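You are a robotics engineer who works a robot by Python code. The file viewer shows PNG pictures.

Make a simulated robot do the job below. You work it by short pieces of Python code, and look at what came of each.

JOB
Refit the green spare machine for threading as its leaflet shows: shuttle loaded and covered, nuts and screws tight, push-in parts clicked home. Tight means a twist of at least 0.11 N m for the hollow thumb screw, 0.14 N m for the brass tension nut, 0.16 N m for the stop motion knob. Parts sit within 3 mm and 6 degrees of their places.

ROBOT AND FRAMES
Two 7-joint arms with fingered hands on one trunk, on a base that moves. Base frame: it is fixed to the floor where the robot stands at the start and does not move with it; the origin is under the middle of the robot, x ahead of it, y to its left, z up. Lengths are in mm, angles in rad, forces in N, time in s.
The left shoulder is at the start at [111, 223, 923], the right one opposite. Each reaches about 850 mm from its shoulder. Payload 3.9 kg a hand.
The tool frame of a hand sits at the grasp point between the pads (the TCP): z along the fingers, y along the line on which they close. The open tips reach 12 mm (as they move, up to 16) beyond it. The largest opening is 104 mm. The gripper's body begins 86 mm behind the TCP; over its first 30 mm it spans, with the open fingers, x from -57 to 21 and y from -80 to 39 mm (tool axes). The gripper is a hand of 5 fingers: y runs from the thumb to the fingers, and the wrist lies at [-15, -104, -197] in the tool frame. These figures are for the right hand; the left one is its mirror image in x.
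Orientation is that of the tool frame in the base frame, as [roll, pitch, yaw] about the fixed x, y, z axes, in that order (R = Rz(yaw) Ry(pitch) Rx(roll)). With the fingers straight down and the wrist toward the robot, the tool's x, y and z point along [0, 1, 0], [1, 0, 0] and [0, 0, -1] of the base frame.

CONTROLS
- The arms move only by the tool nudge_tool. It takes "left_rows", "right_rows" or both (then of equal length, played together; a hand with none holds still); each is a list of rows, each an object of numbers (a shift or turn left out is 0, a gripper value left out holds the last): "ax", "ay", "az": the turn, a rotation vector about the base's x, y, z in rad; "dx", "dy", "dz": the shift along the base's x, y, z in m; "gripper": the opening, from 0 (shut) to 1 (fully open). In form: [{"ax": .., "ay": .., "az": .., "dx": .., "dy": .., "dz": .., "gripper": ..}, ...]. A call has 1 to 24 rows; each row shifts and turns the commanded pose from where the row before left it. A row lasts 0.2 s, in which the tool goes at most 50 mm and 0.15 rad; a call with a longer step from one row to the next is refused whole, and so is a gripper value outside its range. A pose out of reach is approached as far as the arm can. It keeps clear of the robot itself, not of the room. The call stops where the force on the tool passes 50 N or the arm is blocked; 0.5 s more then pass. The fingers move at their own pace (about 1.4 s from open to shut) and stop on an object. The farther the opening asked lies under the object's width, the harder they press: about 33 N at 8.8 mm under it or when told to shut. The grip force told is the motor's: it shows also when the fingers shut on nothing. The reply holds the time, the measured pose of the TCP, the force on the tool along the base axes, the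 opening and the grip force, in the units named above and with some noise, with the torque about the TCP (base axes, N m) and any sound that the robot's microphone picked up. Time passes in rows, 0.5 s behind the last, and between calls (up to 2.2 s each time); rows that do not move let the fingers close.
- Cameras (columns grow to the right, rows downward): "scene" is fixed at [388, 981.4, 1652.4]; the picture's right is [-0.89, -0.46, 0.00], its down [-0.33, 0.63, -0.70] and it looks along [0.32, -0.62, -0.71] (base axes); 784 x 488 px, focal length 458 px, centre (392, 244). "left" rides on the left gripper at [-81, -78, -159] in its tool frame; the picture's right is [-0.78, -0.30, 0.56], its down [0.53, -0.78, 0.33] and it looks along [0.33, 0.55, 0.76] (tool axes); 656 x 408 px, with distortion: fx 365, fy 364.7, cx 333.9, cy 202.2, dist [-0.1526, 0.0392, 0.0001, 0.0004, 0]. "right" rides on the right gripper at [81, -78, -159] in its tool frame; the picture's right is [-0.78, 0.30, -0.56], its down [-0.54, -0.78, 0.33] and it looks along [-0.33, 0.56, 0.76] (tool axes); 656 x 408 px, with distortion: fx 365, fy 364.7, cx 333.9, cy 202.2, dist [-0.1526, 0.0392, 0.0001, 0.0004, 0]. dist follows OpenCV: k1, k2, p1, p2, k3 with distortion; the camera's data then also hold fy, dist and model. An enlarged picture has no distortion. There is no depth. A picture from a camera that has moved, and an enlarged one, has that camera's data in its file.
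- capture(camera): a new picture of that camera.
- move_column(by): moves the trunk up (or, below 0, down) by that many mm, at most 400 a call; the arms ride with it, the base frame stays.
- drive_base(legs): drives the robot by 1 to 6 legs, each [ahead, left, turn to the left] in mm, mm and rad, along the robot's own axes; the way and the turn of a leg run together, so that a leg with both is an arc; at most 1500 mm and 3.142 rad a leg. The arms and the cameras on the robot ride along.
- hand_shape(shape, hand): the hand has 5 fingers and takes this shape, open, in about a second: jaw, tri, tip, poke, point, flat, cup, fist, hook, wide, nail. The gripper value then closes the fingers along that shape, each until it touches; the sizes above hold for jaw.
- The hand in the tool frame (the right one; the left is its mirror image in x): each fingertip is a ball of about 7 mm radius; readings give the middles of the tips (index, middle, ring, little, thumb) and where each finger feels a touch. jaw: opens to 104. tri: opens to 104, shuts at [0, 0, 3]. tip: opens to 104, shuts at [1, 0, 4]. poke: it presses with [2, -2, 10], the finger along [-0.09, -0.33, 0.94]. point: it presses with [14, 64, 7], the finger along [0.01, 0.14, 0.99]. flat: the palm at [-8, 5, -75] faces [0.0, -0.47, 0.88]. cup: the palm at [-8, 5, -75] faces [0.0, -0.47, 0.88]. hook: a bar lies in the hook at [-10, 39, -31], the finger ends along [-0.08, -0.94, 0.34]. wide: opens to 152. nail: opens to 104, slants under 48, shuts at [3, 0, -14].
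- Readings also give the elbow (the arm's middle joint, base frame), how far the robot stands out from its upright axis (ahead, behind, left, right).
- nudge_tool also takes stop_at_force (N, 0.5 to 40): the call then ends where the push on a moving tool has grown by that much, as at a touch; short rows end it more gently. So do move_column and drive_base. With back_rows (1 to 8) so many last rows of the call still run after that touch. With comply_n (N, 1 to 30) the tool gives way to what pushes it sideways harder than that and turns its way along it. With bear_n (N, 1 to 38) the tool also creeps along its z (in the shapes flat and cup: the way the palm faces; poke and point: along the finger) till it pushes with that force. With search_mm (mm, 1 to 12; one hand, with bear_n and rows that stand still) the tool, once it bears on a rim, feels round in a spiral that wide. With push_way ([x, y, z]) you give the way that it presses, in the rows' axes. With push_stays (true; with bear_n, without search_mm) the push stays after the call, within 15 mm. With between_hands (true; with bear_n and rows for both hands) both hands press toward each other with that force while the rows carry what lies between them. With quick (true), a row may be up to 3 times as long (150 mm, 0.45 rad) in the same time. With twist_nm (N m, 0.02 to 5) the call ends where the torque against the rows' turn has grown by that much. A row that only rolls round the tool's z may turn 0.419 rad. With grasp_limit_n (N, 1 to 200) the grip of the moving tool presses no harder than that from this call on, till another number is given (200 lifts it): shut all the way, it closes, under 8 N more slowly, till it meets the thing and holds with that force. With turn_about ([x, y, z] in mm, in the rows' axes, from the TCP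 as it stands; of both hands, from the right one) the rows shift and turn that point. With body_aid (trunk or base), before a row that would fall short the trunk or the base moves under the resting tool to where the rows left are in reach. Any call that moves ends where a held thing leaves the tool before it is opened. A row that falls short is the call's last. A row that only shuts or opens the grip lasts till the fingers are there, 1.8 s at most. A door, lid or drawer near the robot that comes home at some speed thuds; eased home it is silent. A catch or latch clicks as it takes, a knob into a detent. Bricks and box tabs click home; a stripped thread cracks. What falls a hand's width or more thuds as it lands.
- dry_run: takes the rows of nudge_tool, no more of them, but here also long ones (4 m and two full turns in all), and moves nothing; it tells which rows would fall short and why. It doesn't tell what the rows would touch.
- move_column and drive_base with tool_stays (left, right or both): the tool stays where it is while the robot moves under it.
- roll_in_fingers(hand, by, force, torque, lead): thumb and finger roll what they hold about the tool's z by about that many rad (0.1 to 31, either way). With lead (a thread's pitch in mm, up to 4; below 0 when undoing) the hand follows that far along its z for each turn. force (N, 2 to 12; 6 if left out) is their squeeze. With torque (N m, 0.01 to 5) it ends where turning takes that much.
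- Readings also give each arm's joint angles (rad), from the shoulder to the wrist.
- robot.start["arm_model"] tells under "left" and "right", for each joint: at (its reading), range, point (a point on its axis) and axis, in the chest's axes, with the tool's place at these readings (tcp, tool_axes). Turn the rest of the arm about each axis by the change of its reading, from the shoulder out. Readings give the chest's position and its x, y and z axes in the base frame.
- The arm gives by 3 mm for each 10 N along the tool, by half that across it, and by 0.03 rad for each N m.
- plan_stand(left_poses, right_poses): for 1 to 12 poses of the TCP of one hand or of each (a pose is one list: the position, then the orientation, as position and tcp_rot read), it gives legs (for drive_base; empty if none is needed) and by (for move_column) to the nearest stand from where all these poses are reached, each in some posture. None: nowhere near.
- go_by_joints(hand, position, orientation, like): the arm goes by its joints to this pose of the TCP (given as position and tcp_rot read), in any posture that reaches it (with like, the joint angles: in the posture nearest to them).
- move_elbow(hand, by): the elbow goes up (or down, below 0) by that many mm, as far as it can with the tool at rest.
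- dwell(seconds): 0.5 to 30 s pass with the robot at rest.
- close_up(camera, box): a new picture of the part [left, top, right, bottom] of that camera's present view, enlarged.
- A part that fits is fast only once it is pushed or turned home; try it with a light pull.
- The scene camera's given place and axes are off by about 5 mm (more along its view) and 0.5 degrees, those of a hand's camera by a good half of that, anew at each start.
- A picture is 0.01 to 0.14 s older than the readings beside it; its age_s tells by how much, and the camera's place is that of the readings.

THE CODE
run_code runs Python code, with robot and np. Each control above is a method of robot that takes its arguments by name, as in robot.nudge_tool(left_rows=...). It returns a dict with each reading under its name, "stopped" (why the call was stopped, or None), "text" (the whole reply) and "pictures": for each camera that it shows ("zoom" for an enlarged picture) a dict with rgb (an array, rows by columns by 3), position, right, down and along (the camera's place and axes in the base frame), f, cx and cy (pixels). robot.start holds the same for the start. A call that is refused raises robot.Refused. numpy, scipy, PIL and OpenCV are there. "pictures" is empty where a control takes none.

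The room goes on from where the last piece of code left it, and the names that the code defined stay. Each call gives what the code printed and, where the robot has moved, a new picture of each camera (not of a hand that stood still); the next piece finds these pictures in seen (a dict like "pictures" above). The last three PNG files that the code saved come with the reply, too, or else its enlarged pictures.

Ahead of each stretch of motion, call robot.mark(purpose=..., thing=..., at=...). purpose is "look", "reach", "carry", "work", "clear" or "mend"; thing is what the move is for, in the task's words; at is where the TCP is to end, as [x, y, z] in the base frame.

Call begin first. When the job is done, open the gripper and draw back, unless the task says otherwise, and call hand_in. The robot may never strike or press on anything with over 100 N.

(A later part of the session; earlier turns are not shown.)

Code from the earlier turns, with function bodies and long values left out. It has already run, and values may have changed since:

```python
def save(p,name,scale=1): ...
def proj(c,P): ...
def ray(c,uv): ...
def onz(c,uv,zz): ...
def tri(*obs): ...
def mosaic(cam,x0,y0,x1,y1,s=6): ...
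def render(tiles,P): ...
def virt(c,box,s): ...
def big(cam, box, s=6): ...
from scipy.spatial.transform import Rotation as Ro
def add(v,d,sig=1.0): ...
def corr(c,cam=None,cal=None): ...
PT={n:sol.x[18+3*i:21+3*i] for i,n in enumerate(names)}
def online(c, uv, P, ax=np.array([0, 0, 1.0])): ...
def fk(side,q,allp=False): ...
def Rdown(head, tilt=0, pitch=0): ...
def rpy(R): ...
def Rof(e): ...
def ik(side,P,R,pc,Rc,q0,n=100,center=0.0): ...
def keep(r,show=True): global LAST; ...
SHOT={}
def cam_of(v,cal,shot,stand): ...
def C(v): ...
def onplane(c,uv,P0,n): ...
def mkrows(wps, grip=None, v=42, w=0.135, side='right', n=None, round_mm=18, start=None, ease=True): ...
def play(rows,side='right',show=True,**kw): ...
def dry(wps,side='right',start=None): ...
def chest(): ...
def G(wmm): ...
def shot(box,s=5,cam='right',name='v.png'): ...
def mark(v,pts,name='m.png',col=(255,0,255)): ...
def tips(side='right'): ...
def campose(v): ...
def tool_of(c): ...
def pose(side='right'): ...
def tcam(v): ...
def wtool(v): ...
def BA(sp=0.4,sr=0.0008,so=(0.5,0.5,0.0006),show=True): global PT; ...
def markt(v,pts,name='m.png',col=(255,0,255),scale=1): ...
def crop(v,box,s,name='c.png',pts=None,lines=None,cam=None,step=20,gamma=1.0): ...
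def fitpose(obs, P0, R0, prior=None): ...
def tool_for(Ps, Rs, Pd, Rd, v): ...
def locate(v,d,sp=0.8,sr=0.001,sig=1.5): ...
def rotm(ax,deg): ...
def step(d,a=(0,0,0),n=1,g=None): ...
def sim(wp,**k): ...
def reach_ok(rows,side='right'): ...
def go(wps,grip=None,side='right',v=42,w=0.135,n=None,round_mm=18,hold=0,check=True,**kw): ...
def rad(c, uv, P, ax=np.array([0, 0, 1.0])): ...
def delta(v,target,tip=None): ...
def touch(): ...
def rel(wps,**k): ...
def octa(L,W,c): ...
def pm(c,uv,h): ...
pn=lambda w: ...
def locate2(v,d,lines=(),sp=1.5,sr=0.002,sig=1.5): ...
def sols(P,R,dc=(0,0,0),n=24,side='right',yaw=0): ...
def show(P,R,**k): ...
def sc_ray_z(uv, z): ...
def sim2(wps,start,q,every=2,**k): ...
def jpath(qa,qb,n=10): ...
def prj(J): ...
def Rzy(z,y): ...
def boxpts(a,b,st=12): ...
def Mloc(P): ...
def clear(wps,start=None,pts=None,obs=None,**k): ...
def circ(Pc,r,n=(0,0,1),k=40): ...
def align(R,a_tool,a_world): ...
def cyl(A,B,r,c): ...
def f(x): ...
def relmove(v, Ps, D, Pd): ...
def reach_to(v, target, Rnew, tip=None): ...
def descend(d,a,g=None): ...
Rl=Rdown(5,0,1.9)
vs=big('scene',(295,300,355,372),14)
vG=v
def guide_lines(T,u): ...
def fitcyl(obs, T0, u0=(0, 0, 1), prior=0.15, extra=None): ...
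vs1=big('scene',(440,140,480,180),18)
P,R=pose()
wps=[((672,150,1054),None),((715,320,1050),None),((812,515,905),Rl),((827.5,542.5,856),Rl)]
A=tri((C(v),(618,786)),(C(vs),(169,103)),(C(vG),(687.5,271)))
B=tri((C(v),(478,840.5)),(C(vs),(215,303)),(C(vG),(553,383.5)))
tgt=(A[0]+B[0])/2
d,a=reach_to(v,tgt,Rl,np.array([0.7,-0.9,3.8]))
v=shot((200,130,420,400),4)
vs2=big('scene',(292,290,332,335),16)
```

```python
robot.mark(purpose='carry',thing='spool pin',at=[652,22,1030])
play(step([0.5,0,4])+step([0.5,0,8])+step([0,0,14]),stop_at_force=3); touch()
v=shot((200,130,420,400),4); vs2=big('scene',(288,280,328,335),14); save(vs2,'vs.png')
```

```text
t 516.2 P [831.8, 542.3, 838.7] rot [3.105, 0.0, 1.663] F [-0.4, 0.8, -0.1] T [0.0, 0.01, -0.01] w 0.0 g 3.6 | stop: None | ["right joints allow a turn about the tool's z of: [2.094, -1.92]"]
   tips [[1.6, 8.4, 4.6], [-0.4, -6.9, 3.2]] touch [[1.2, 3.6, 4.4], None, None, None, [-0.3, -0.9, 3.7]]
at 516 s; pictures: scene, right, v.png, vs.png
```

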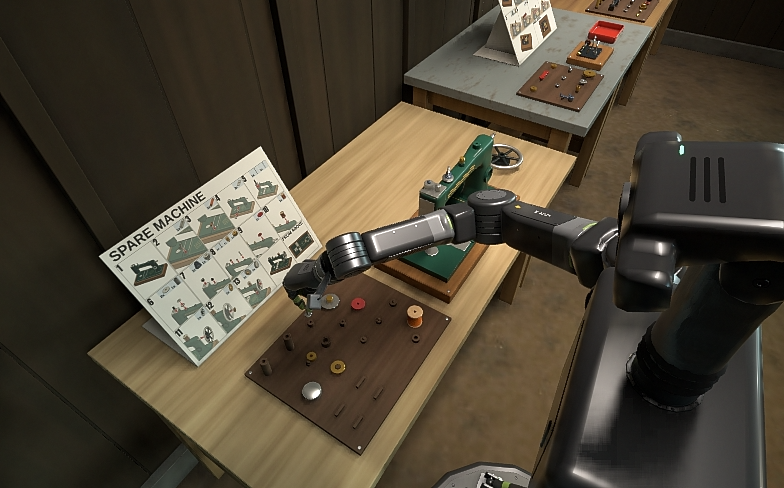

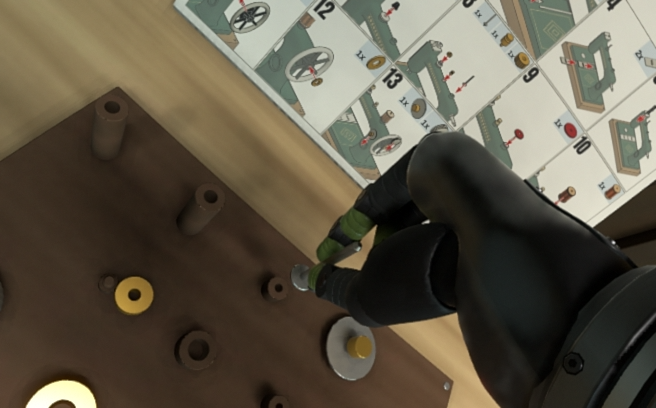

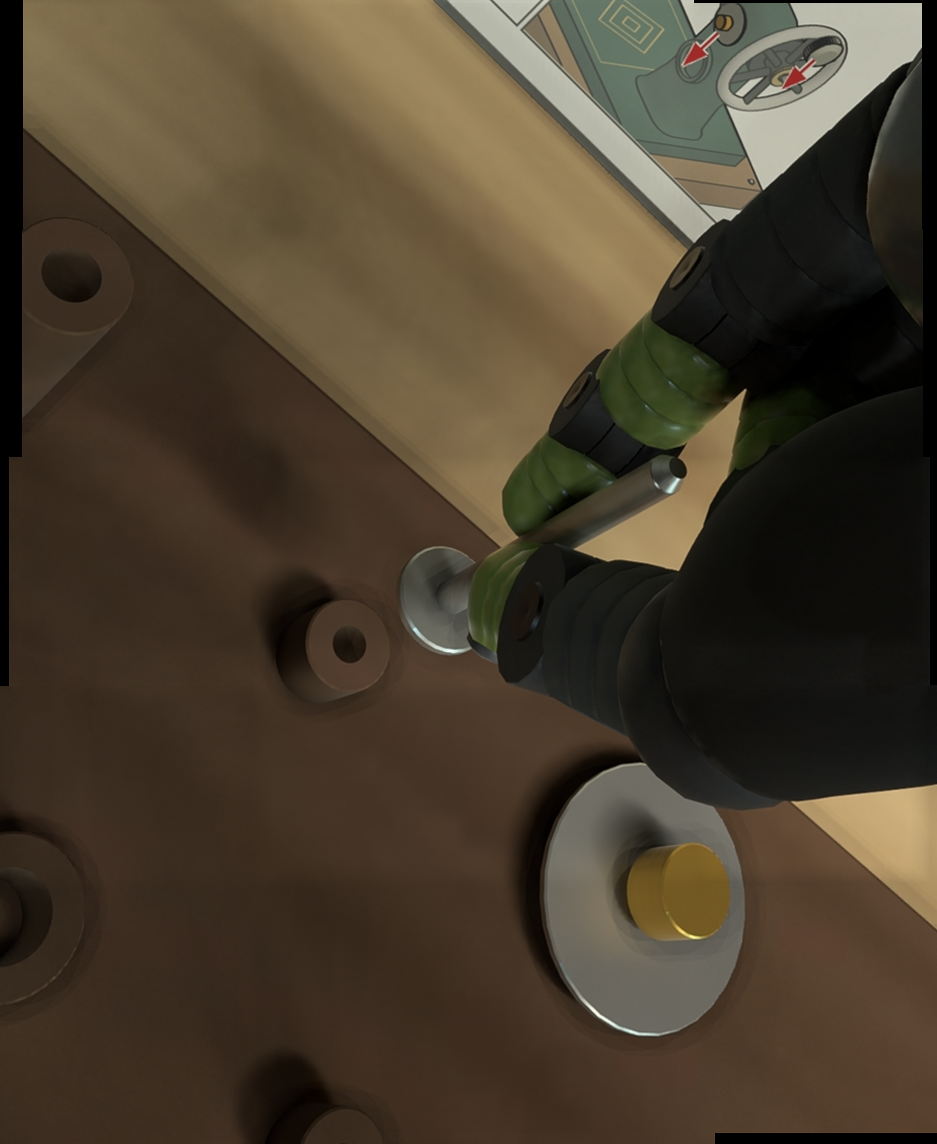

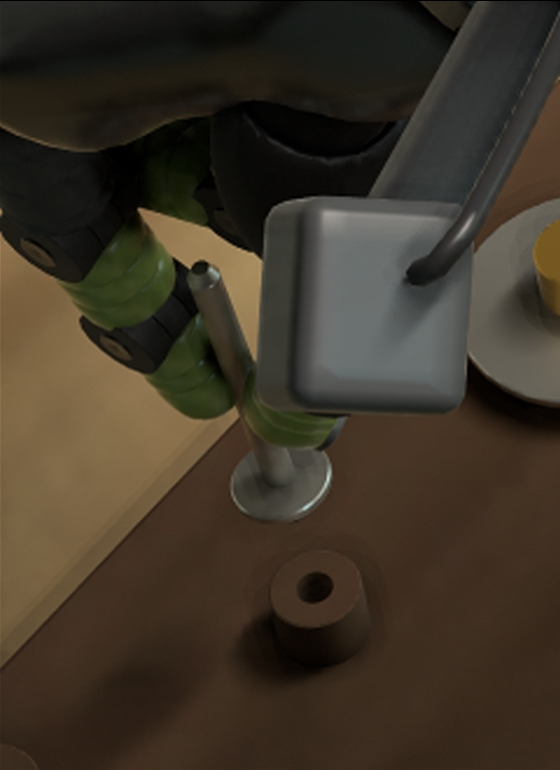

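```python
PT['pinh']=tri((C(v),(349,644)),(C(vs2),(315,588)))[0]; print(PT['pinh'])
locate2(v,[((827.9,542.3,780.7),(349,644)),('h1',(71.5,276)),('cover',(696,891))],sp=2,sr=0.003)
cr,cs=C(v),C(vs2)
obs=[(cr,'p',0,0,[(678,468.5)]),(cs,'p',0,0,[(200,267)]),(cr,'p',54.5,0,[(446,599)]),(cs,'p',54.5,0,[(281,483)]),(cr,'s',0,'r',[(620,481),(630,521)]),(cr,'c',55,'R',[(399.5,597),(440,546.5),(445,655)])]
T,u,E=fitcyl(obs,PT['pin']+[0,0,27],extra={'r':(2.5,0.1),'R':(8.1,0.3)})
Pw,Rw=wtool(v); print('tool', (Rw.T@(T-Pw)).round(1),(Rw.T@u).round(3), 'axis at z=4', (Rw.T@(T-27*u-Pw)).round(1))
```

```text
[833.6 536.6 769.2]
shot [-1.812  -0.0647  0.5803  0.0002 -0.0009  0.0005] res px [ 1.3  0.4 -0.4 -0.2 -1.  -0.2]
T [836.23 541.85 860.83] u [0.094 0.017 0.995] {'r': 2.52, 'R': 8.17} res [-0.12  0.35 -0.17 -0.21 -0.02  0.06 -0.18 -0.45 -0.07  0.13 -0.41  0.25  0.14]
tool [ -0.4   7.3 -22.1] [ 0.01   0.13  -0.991] axis at z=4 [-0.7  3.8  4.7]
at 516 s; pictures: none, as the robot has not moved
```

```python
ut=Rw.T@u; tipt=Rw.T@(T-63.3*u-Pw)+[0.7,-1.2,0]; Rp=align(Rl,ut,[0,0,1]); print(tipt.round(1),(Rp@ut).round(3))
Ph=PT['b2']+[0,0,11]-Rp@tipt; print(Ph.round(1))
wps=[((815,505,925),None),((745,330,1045),Rp),((712,150,1064),None),(Ph+[4,10,14],None),(Ph,Rp)]
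clear(wps)
go(wps,v=36); touch()
v=shot((200,130,420,400),4); mark(v,{k:PT[k] for k in ['b1','b2','stud','df','dl','dr','gfl','gbl','gfr','gbr']})
vs1=big('scene',(455,115,495,160),18); save(vs1,'vs.png')
```

```text
[-0.3 -2.2 40.7] [-0. -0.  1.]
[ 649.2   21.6 1049.6]
clearance {'head': (39.4, array([ 737.,  287., 1050.]), array([-10., -55., -20.]))}
t 521.2 P [650.2, 23.2, 1048.4] rot [3.009, -0.009, 1.659] F [-0.7, -0.4, 0.3] T [-0.02, 0.0, -0.03] w 0.0 g 4.0 | stop: None | ["right joints allow a turn about the tool's z of: [1.92, -1.047]"]
  err [-1.4  0.5 -1.9] [ 0.002 -0.001 -0.001] q [1.159, 1.698, -0.925, 1.347, 1.93, -1.056, -0.478] elb [250.2, 111.8, 1174.4]
   tips [[1.6, 8.4, 4.6], [-0.4, -6.9, 3.2]] touch [[0.9, 4.4, 3.9], None, None, None, [-0.3, -1.2, 4.6]]
b2 [385.  631.8]; gbr [135.2 592.3];
at 521 s; pictures: scene, right, v.png, m.png, vs.png
```

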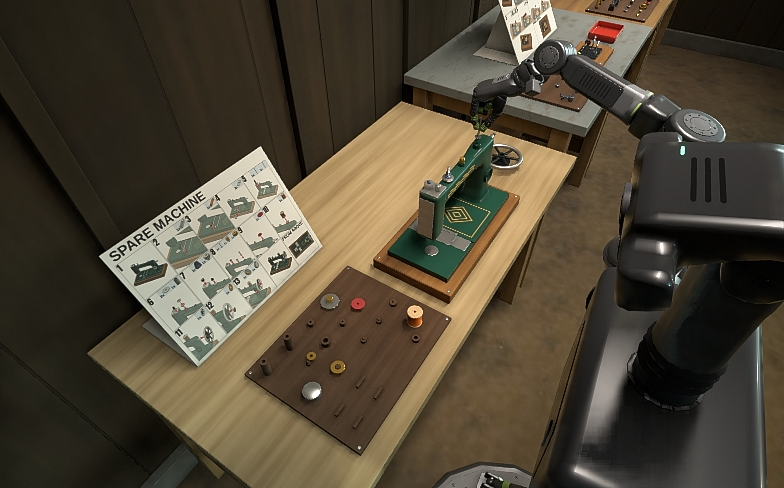

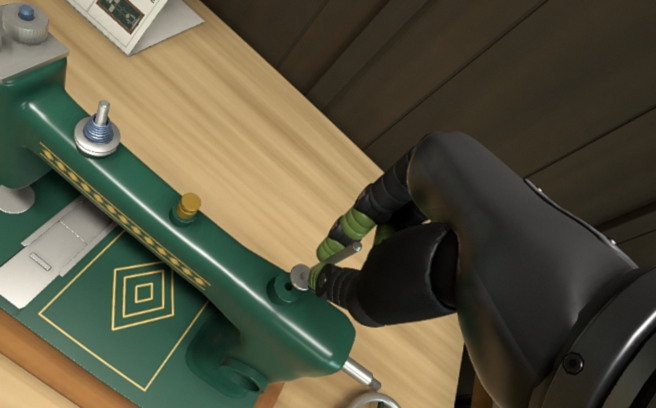

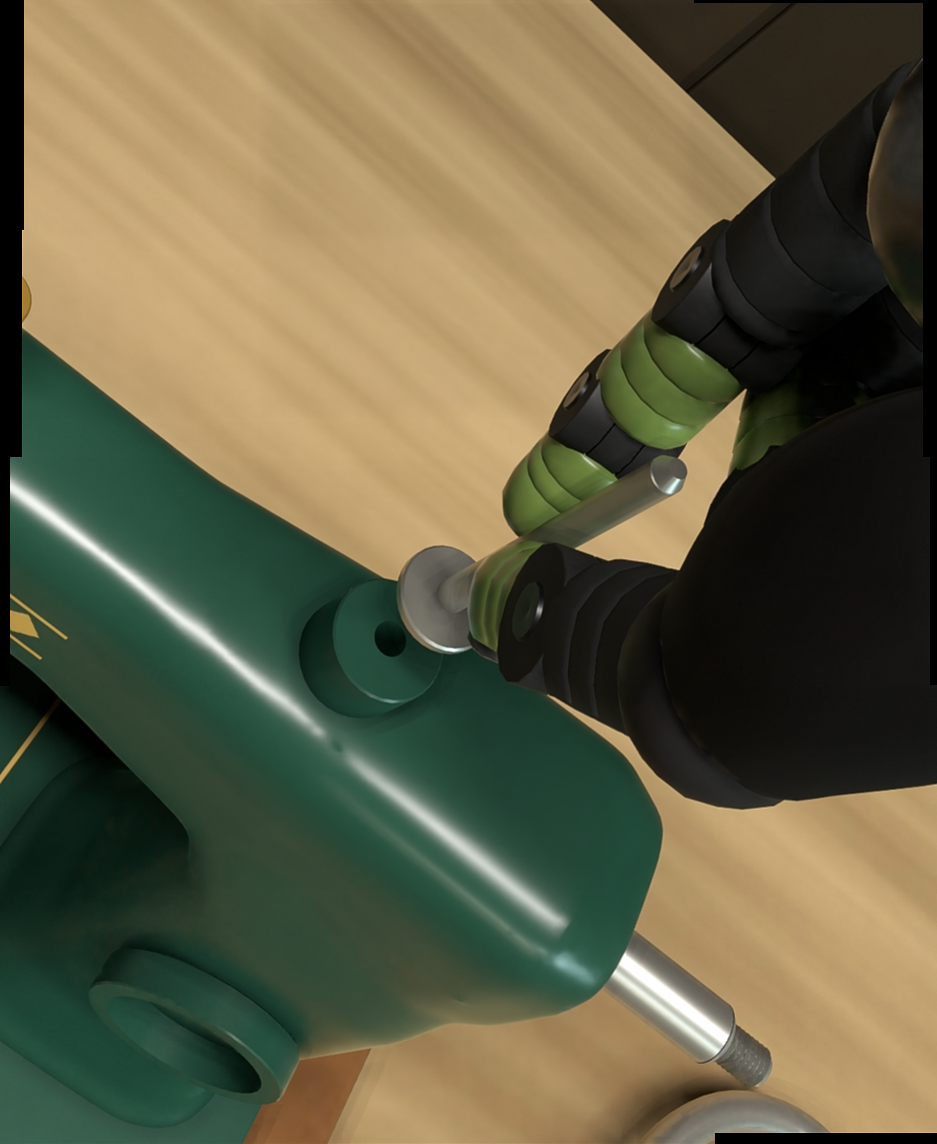

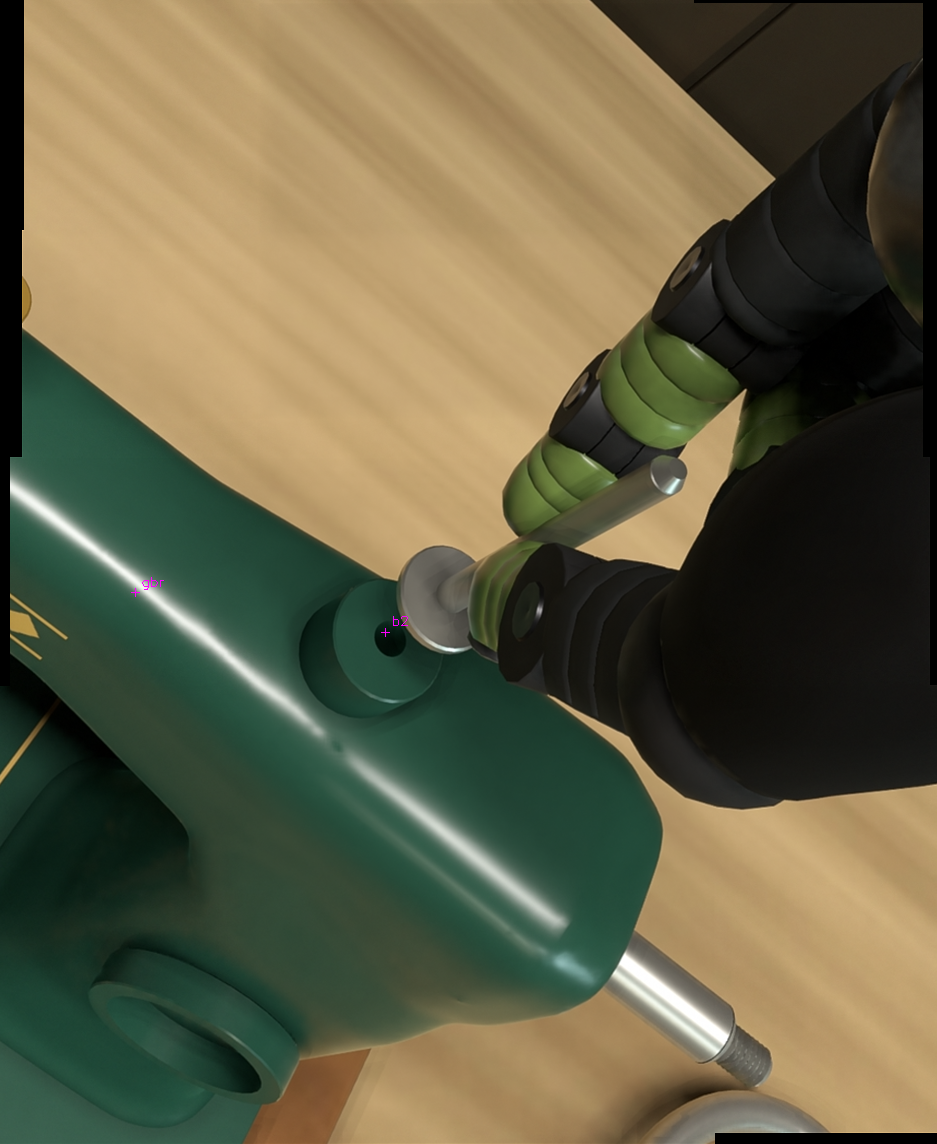

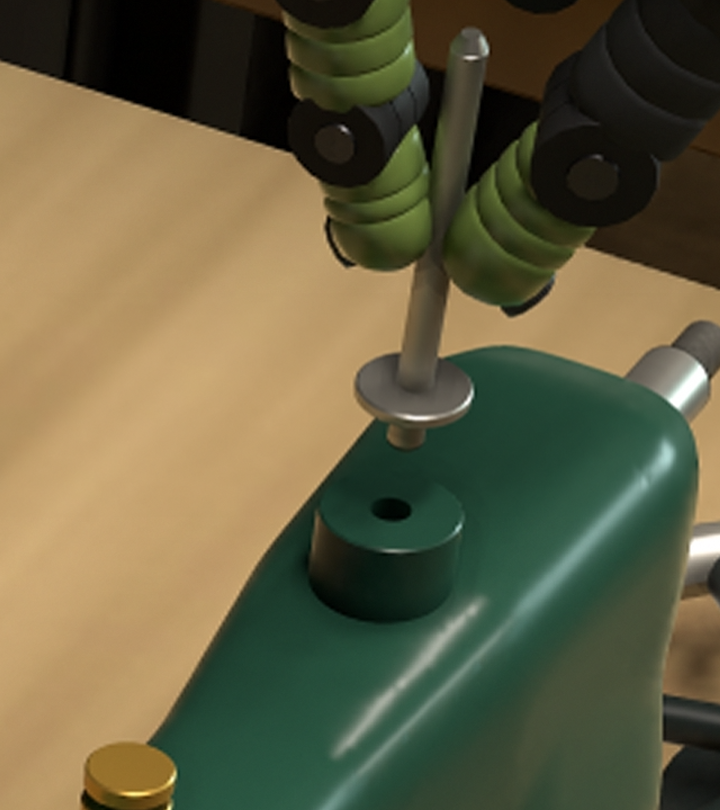

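```python
vw=shot((0,0,430,408),3,name=None); PT['gtop']=PT['b1']*[1,1,0]+[-0.1,0.2,1003.1]
mark(vw,{k:PT[k] for k in ['b2','stud','gtop','df','dl','dr','gfl','gfr','pt','hfr','hbr']})
crop(vs1,(330,330,510,560),4,'c1.png'); crop(v,(320,520,500,720),4,'c2.png',gamma=0.8);
```

```text
b2 [1029.4  960.4]; stud [422.7 382.8]; gtop [727.9 701.4]; df [ 452.7 1119.6]; dl [470.2 922. ]; dr [ 664.8 1061.1]; gfl [ 176.6 1081.6]; gfr [ 552.5 1320.9]; pt [94.6 30. ]; hfr [ 15.6 279.5]; hbr [279.7 197.3];
at 521 s; pictures: m.png, c1.png, c2.png
```

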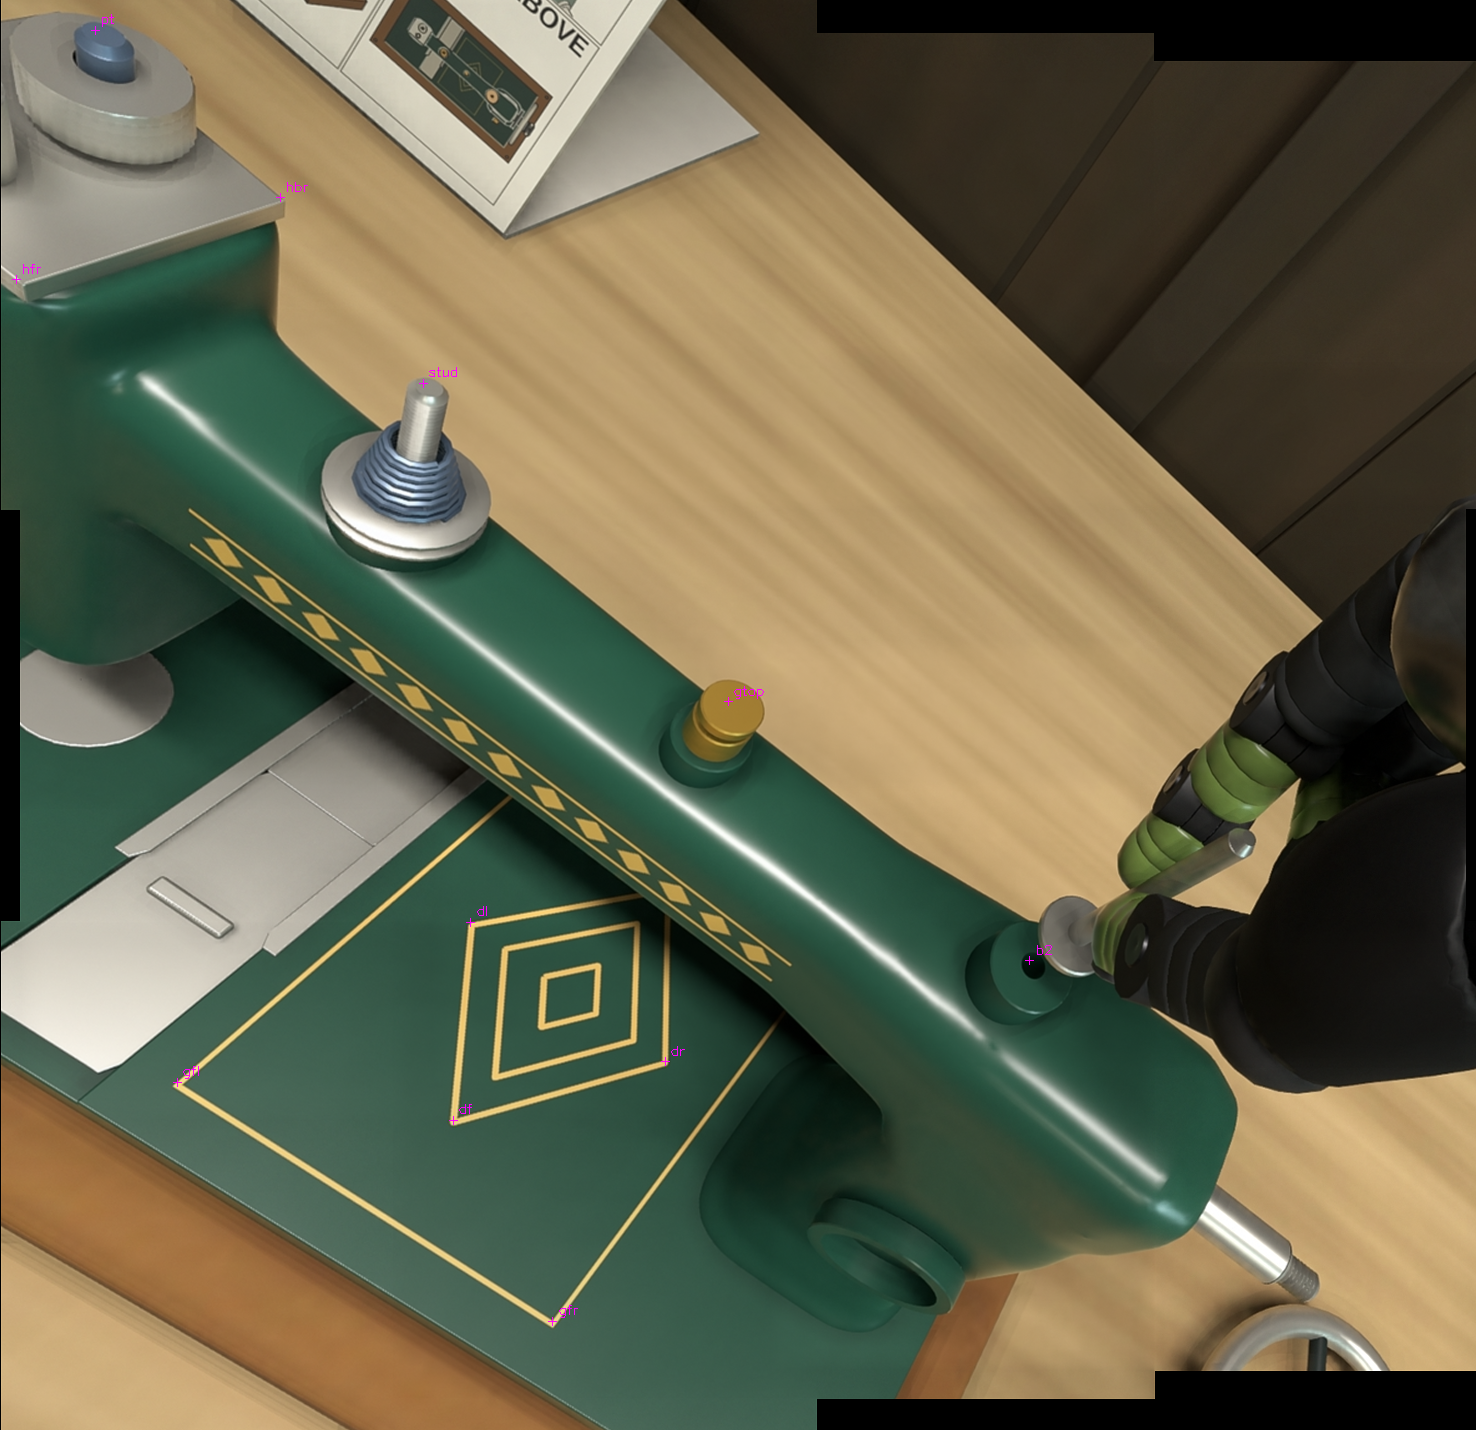

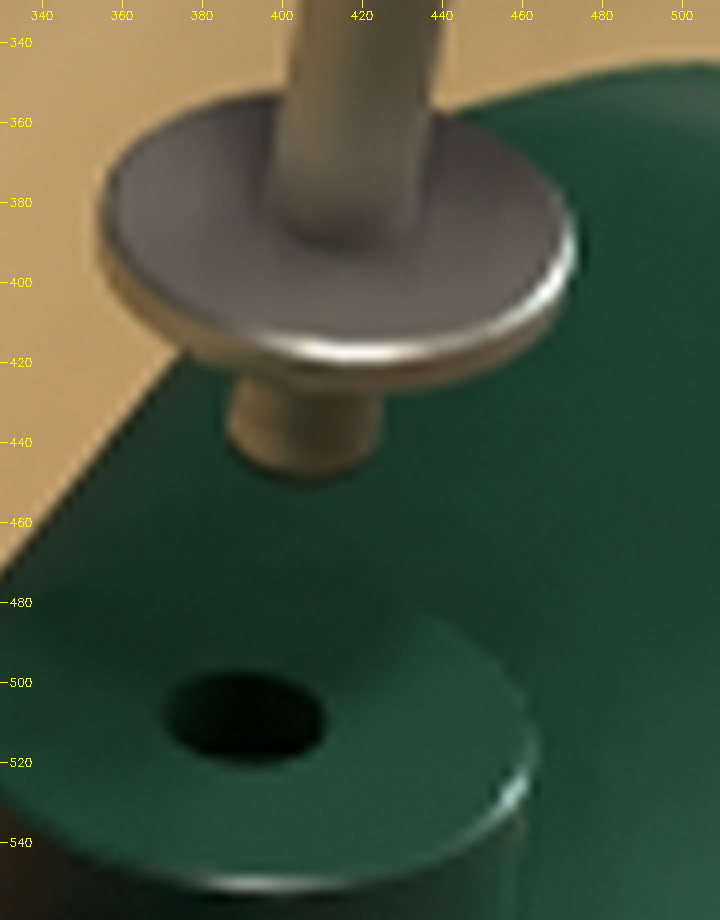

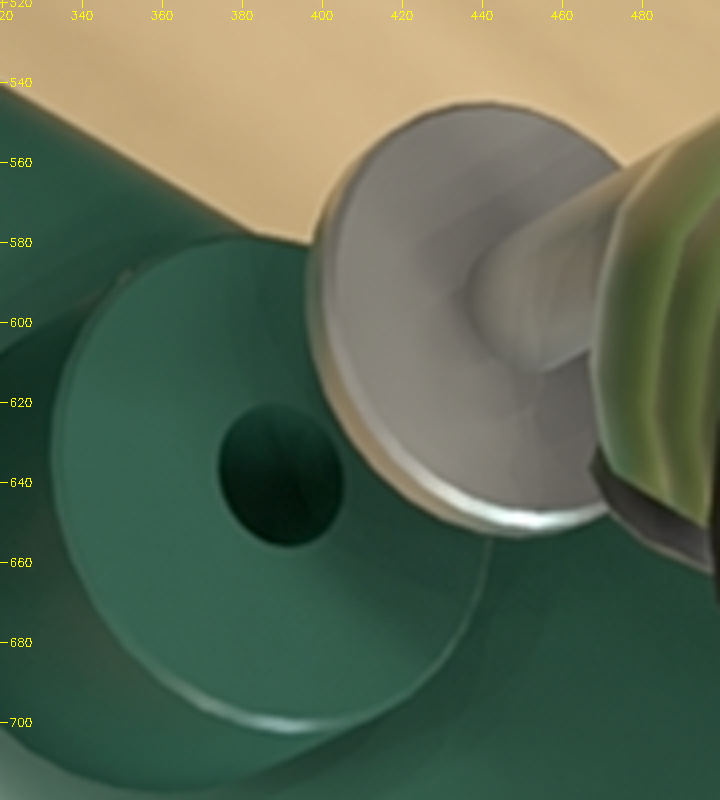

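```python
locate2(vw,{'stud':(427,388),'b2':(1033,965),'df':(454,1122),'dl':(472,925),'dr':(666,1062),'gfl':(178,1085),'gfr':(553,1324),'hbr':(284,202),'hfr':(24,284)},sp=2,sr=0.003)
print(np.abs(v['position']-vw['position']).max()); SHOT[v['shot']]=SHOT[vw['shot']]; vW1=vw
cr,cs=C(v),C(vs1)
b2,res=tri((cr,(389.7,638.2)),(cs,(391,508.7))); print('b2',b2,res,'gtop',tri((C(vw),(732,708)),(cs,(130,768))))
obs=[(cr,'p',0,0,[(678,468.5)]),(cs,'p',0,0,[(471,34)]),(cr,'p',54.5,0,[(452.5,595)]),(cs,'p',54.5,0,[(415.5,383.5)]),(cr,'s',0,'r',[(620,481),(630,521)]),
     (cr,'c',56.3,'R',[(396,597),(415,640),(445,653.5)]),(cr,'c',54.8,'R',[(441,545),(470,556)]),(cs,'c',56.3,'R',[(420,427.5),(360,407),(465,413)]),(cs,'c',54.8,'R',[(354,380),(474,390),(390,353)]),
     (cs,'s',0,'rs',[(386,436),(425,434)]),(cs,'c','L',1.9,[(405,451)])]
T,u,E=fitcyl(obs,b2+[0,0,72],extra={'r':(2.5,0.1),'R':(8.1,0.3),'rs':(2.5,0.2),'L':(64,2)})
tipP=T-E['L']*u; print(tipP.round(2),(b2-tipP).round(2))
L=[circ(T-54.5*u,E['R'],u),circ(T-56.5*u,E['R'],u),circ(tipP,1.9,u),circ(b2,2.8,[0,0,1])]
crop(vs1,(330,330,510,560),4,'c1.png',lines=L); crop(v,(320,520,500,720),4,'c2.png',gamma=0.8,lines=L);
```

```text
shot [-0.7799 -0.6861 -0.3666  0.0011  0.0009 -0.0012] res px [ 1.1 -0.2 -0.9 -0.6  0.1  0.3 -0.2 -0.5  0.   1.7  0.4 -0.8  0.6 -0.2  1.1  0.  -1.8  0.4]
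0.0
b2 [652.3  21.8 998.1] [0. 0.] gtop (array([ 659.7,  101.5, 1003. ]), array([0.2, 0.2]))
T [ 650.02   24.53 1074.02] u [-0.022  0.019  1.   ] {'r': 2.5, 'R': 8.03, 'rs': 2.56, 'L': 66.68} res [ 0.04  0.06  0.2  -0.34 -0.27  0.41 -0.25 -0.04 -0.21  0.21  0.11  0.12 -0.18  0.12 -0.05 -0.2  -0.02 -0.08  0.01  0.15 -0.11 -0.03  0.07 -0.02]
[ 651.52   23.27 1007.37] [ 0.78 -1.47 -9.27]
at 521 s; pictures: c1.png, c2.png
```

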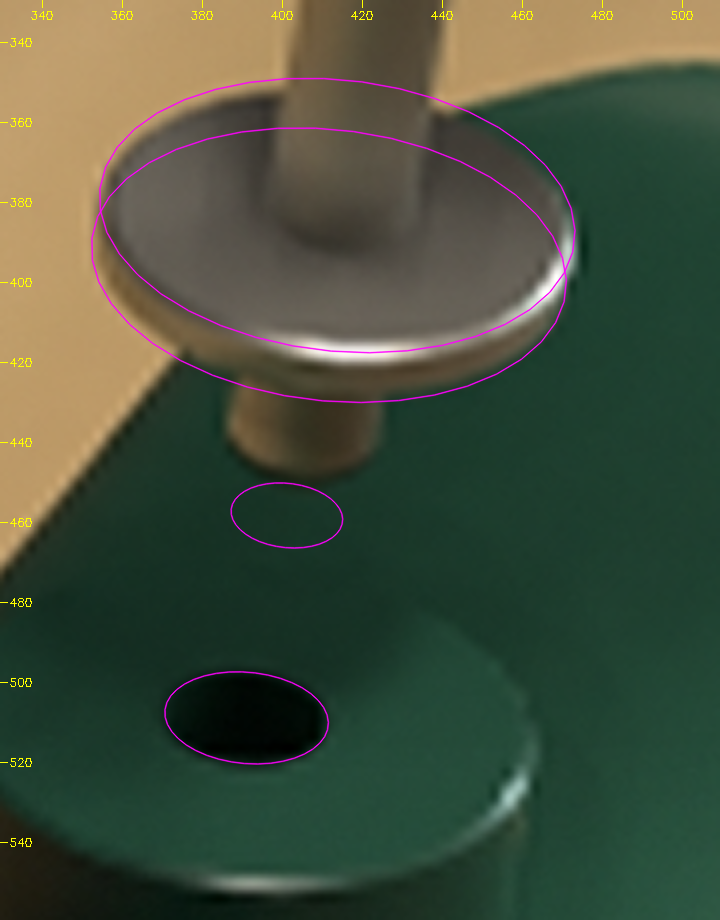

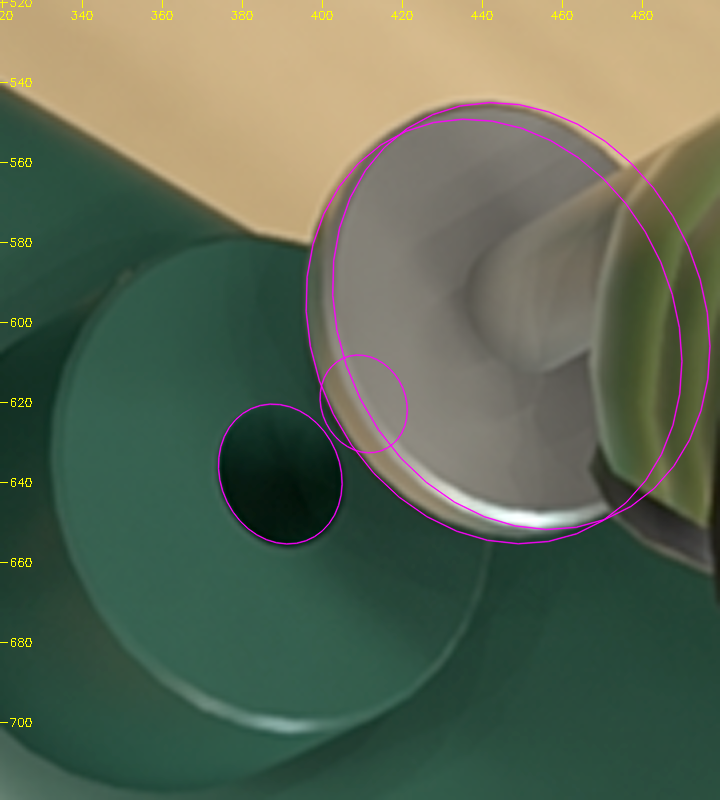

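```python
PT['b2']=b2; tipP=T-64.2*u
D=Ro.from_rotvec(np.cross(u,[0,0,1])).as_matrix()
d,a=relmove(v,tipP,D,b2+[0,0,1.2]); print(d.round(2),a.round(3))
play(step([d[0],d[1],d[2]*0.65],a)+step([0,0,d[2]*0.35])+[{}],stop_at_force=2)
v=shot((200,130,420,400),4,name=None); vs1=big('scene',(455,115,495,160),18)
crop(vs1,(310,380,490,580),4,'c1.png'); crop(v,(320,520,500,720),4,'c2.png',gamma=0.8);
```

```text
[  1.69  -2.24 -10.49] [0.019 0.022 0.   ]
t 522.3 P [652.1, 20.5, 1036.7] rot [3.028, -0.024, 1.657] F [-0.6, 0.0, -0.3] T [0.01, 0.03, -0.04] w 0.0 g 3.7 | stop: None | ["right joints allow a turn about the tool's z of: [1.92, -1.047]"]
at 522 s; pictures: scene, right, c1.png, c2.png
```

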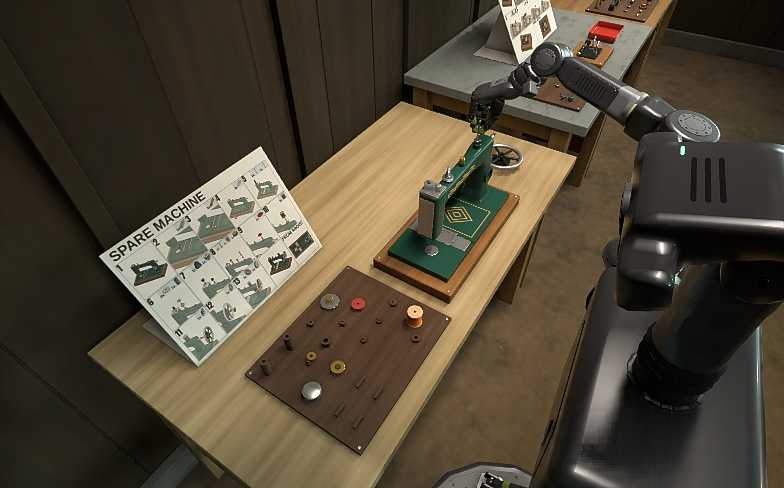

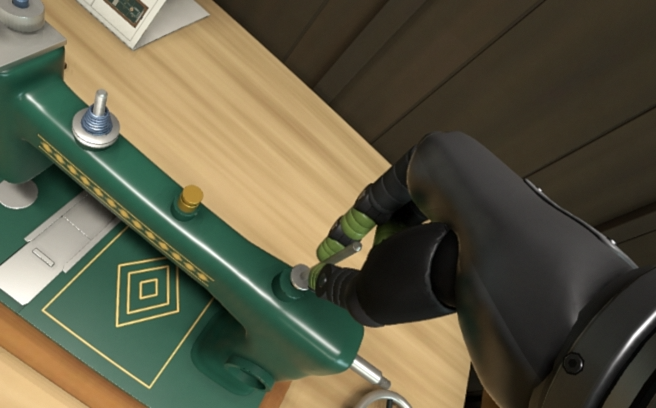

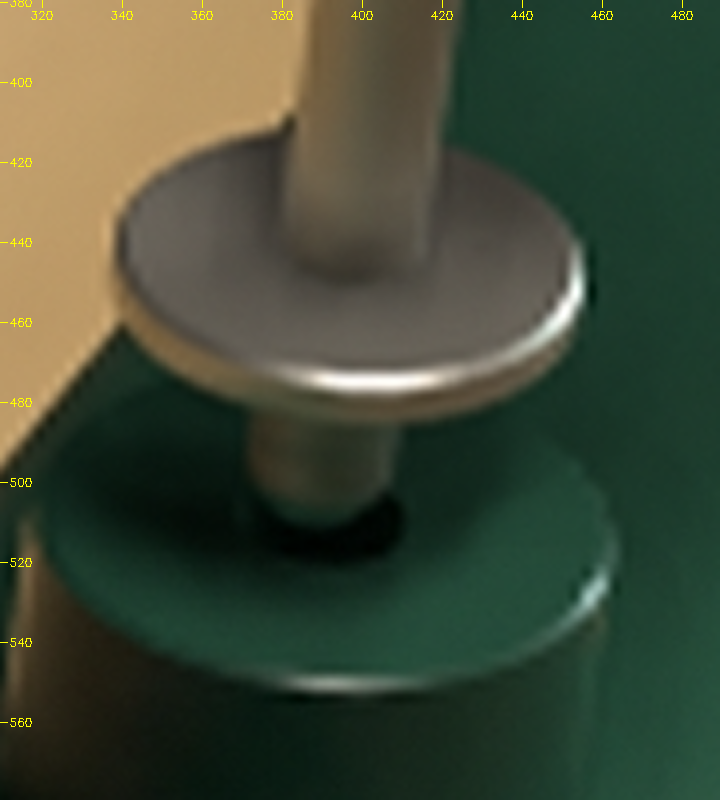

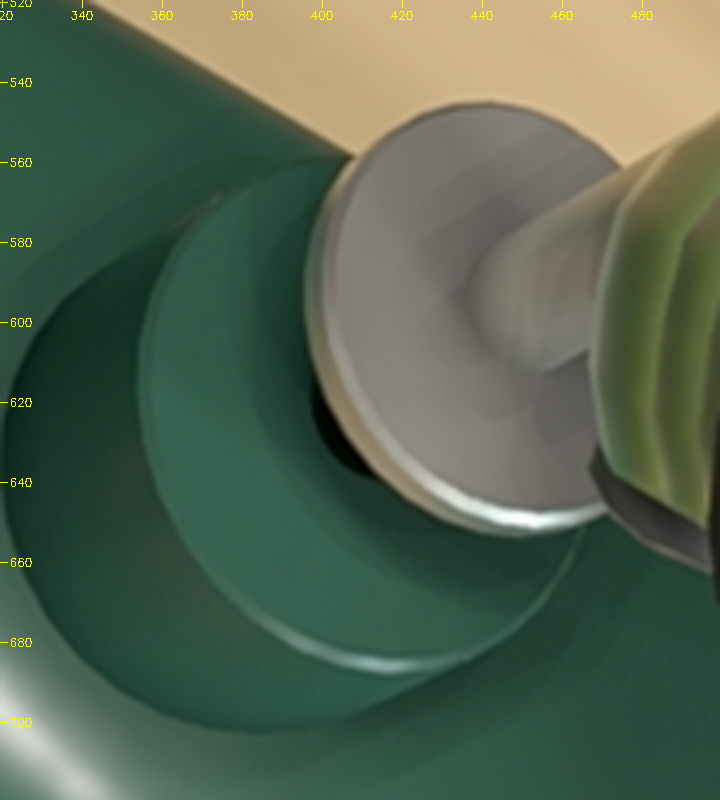

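```python
robot.mark(purpose='work',thing='spool pin',at=[652,21,1027])
play(step([-0.35,0,-0.8])+step([0,0,-10.5],n=7),stop_at_force=3.8); touch()
v=shot((200,130,420,400),4,name=None); vs1=big('scene',(455,115,495,160),18); save(vs1,'vs.png')
crop(v,(320,420,720,720),2,'c2.png',gamma=0.8);
```

```text
t 524.0 P [651.8, 21.0, 1034.0] rot [3.027, -0.024, 1.657] F [-0.2, 0.3, 0.7] T [0.0, -0.01, 0.01] w 0.0 g 4.2 | stop: stopped in row 6 (right hand): the force on the tool changed by as much as was asked; the commanded pose now lies on the row's line, as far along as the tool got | ["right joints allow a turn about the tool's z of: [1.92, -1.047]", "stopped in row 6 (right hand): the force on the tool changed by as much as was asked; the commanded pose now lies on the row's line, as far along as the tool got"]
   tips [[0.5, 8.2, 4.7], [-1.5, -7.5, 3.6]] touch [[-0.2, 2.7, 3.9], None, None, None, [-0.6, -2.0, 5.3]]
at 524 s; pictures: scene, vs.png, c2.png
```

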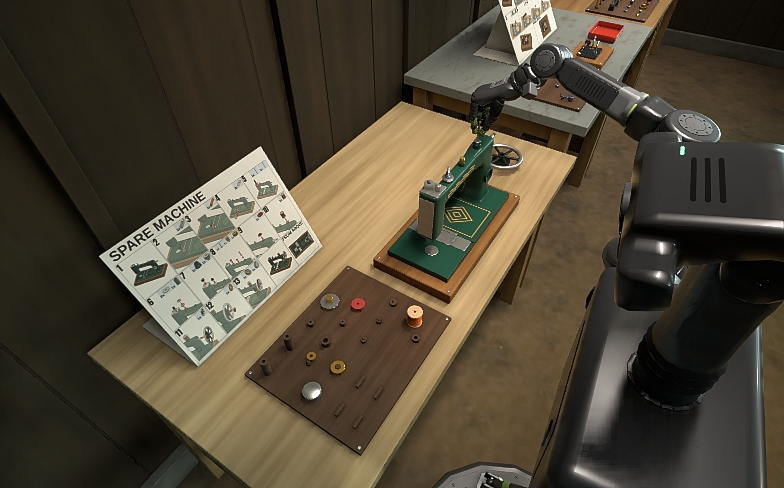

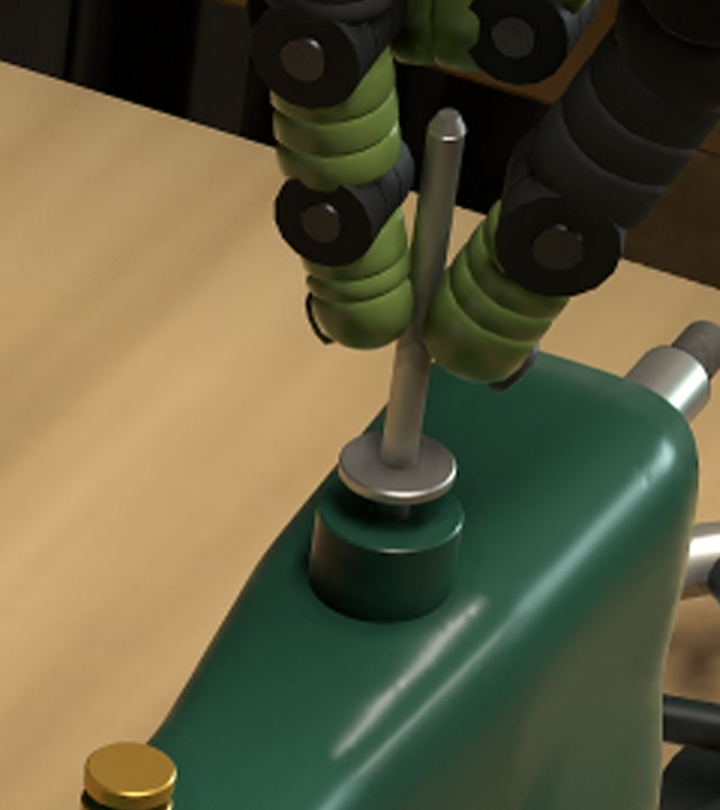

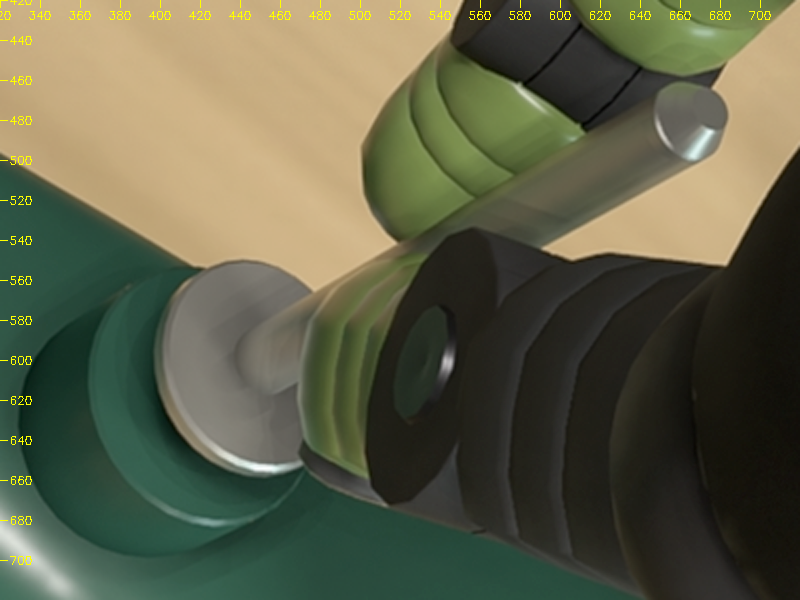

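```python
vw=shot((0,0,430,408),3,name=None)
mark(vw,{k:PT[k] for k in ['b2','stud','gtop','df','dl','dr','gfl','gfr','hfr','hbr']})
crop(vs1,(310,400,490,570),5,'c1.png');
```

```text
b2 [1060.5  948.3]; stud [423.7 343.8]; gtop [744.9 678.1]; df [ 474.5 1109. ]; dl [491.1 908.8]; dr [ 688.5 1050. ]; gfl [ 196.2 1070.2]; gfr [ 576.5 1313.4]; hfr [  0.6 237. ]; hbr [277.3 154.5];
at 524 s; pictures: m.png, c1.png
```

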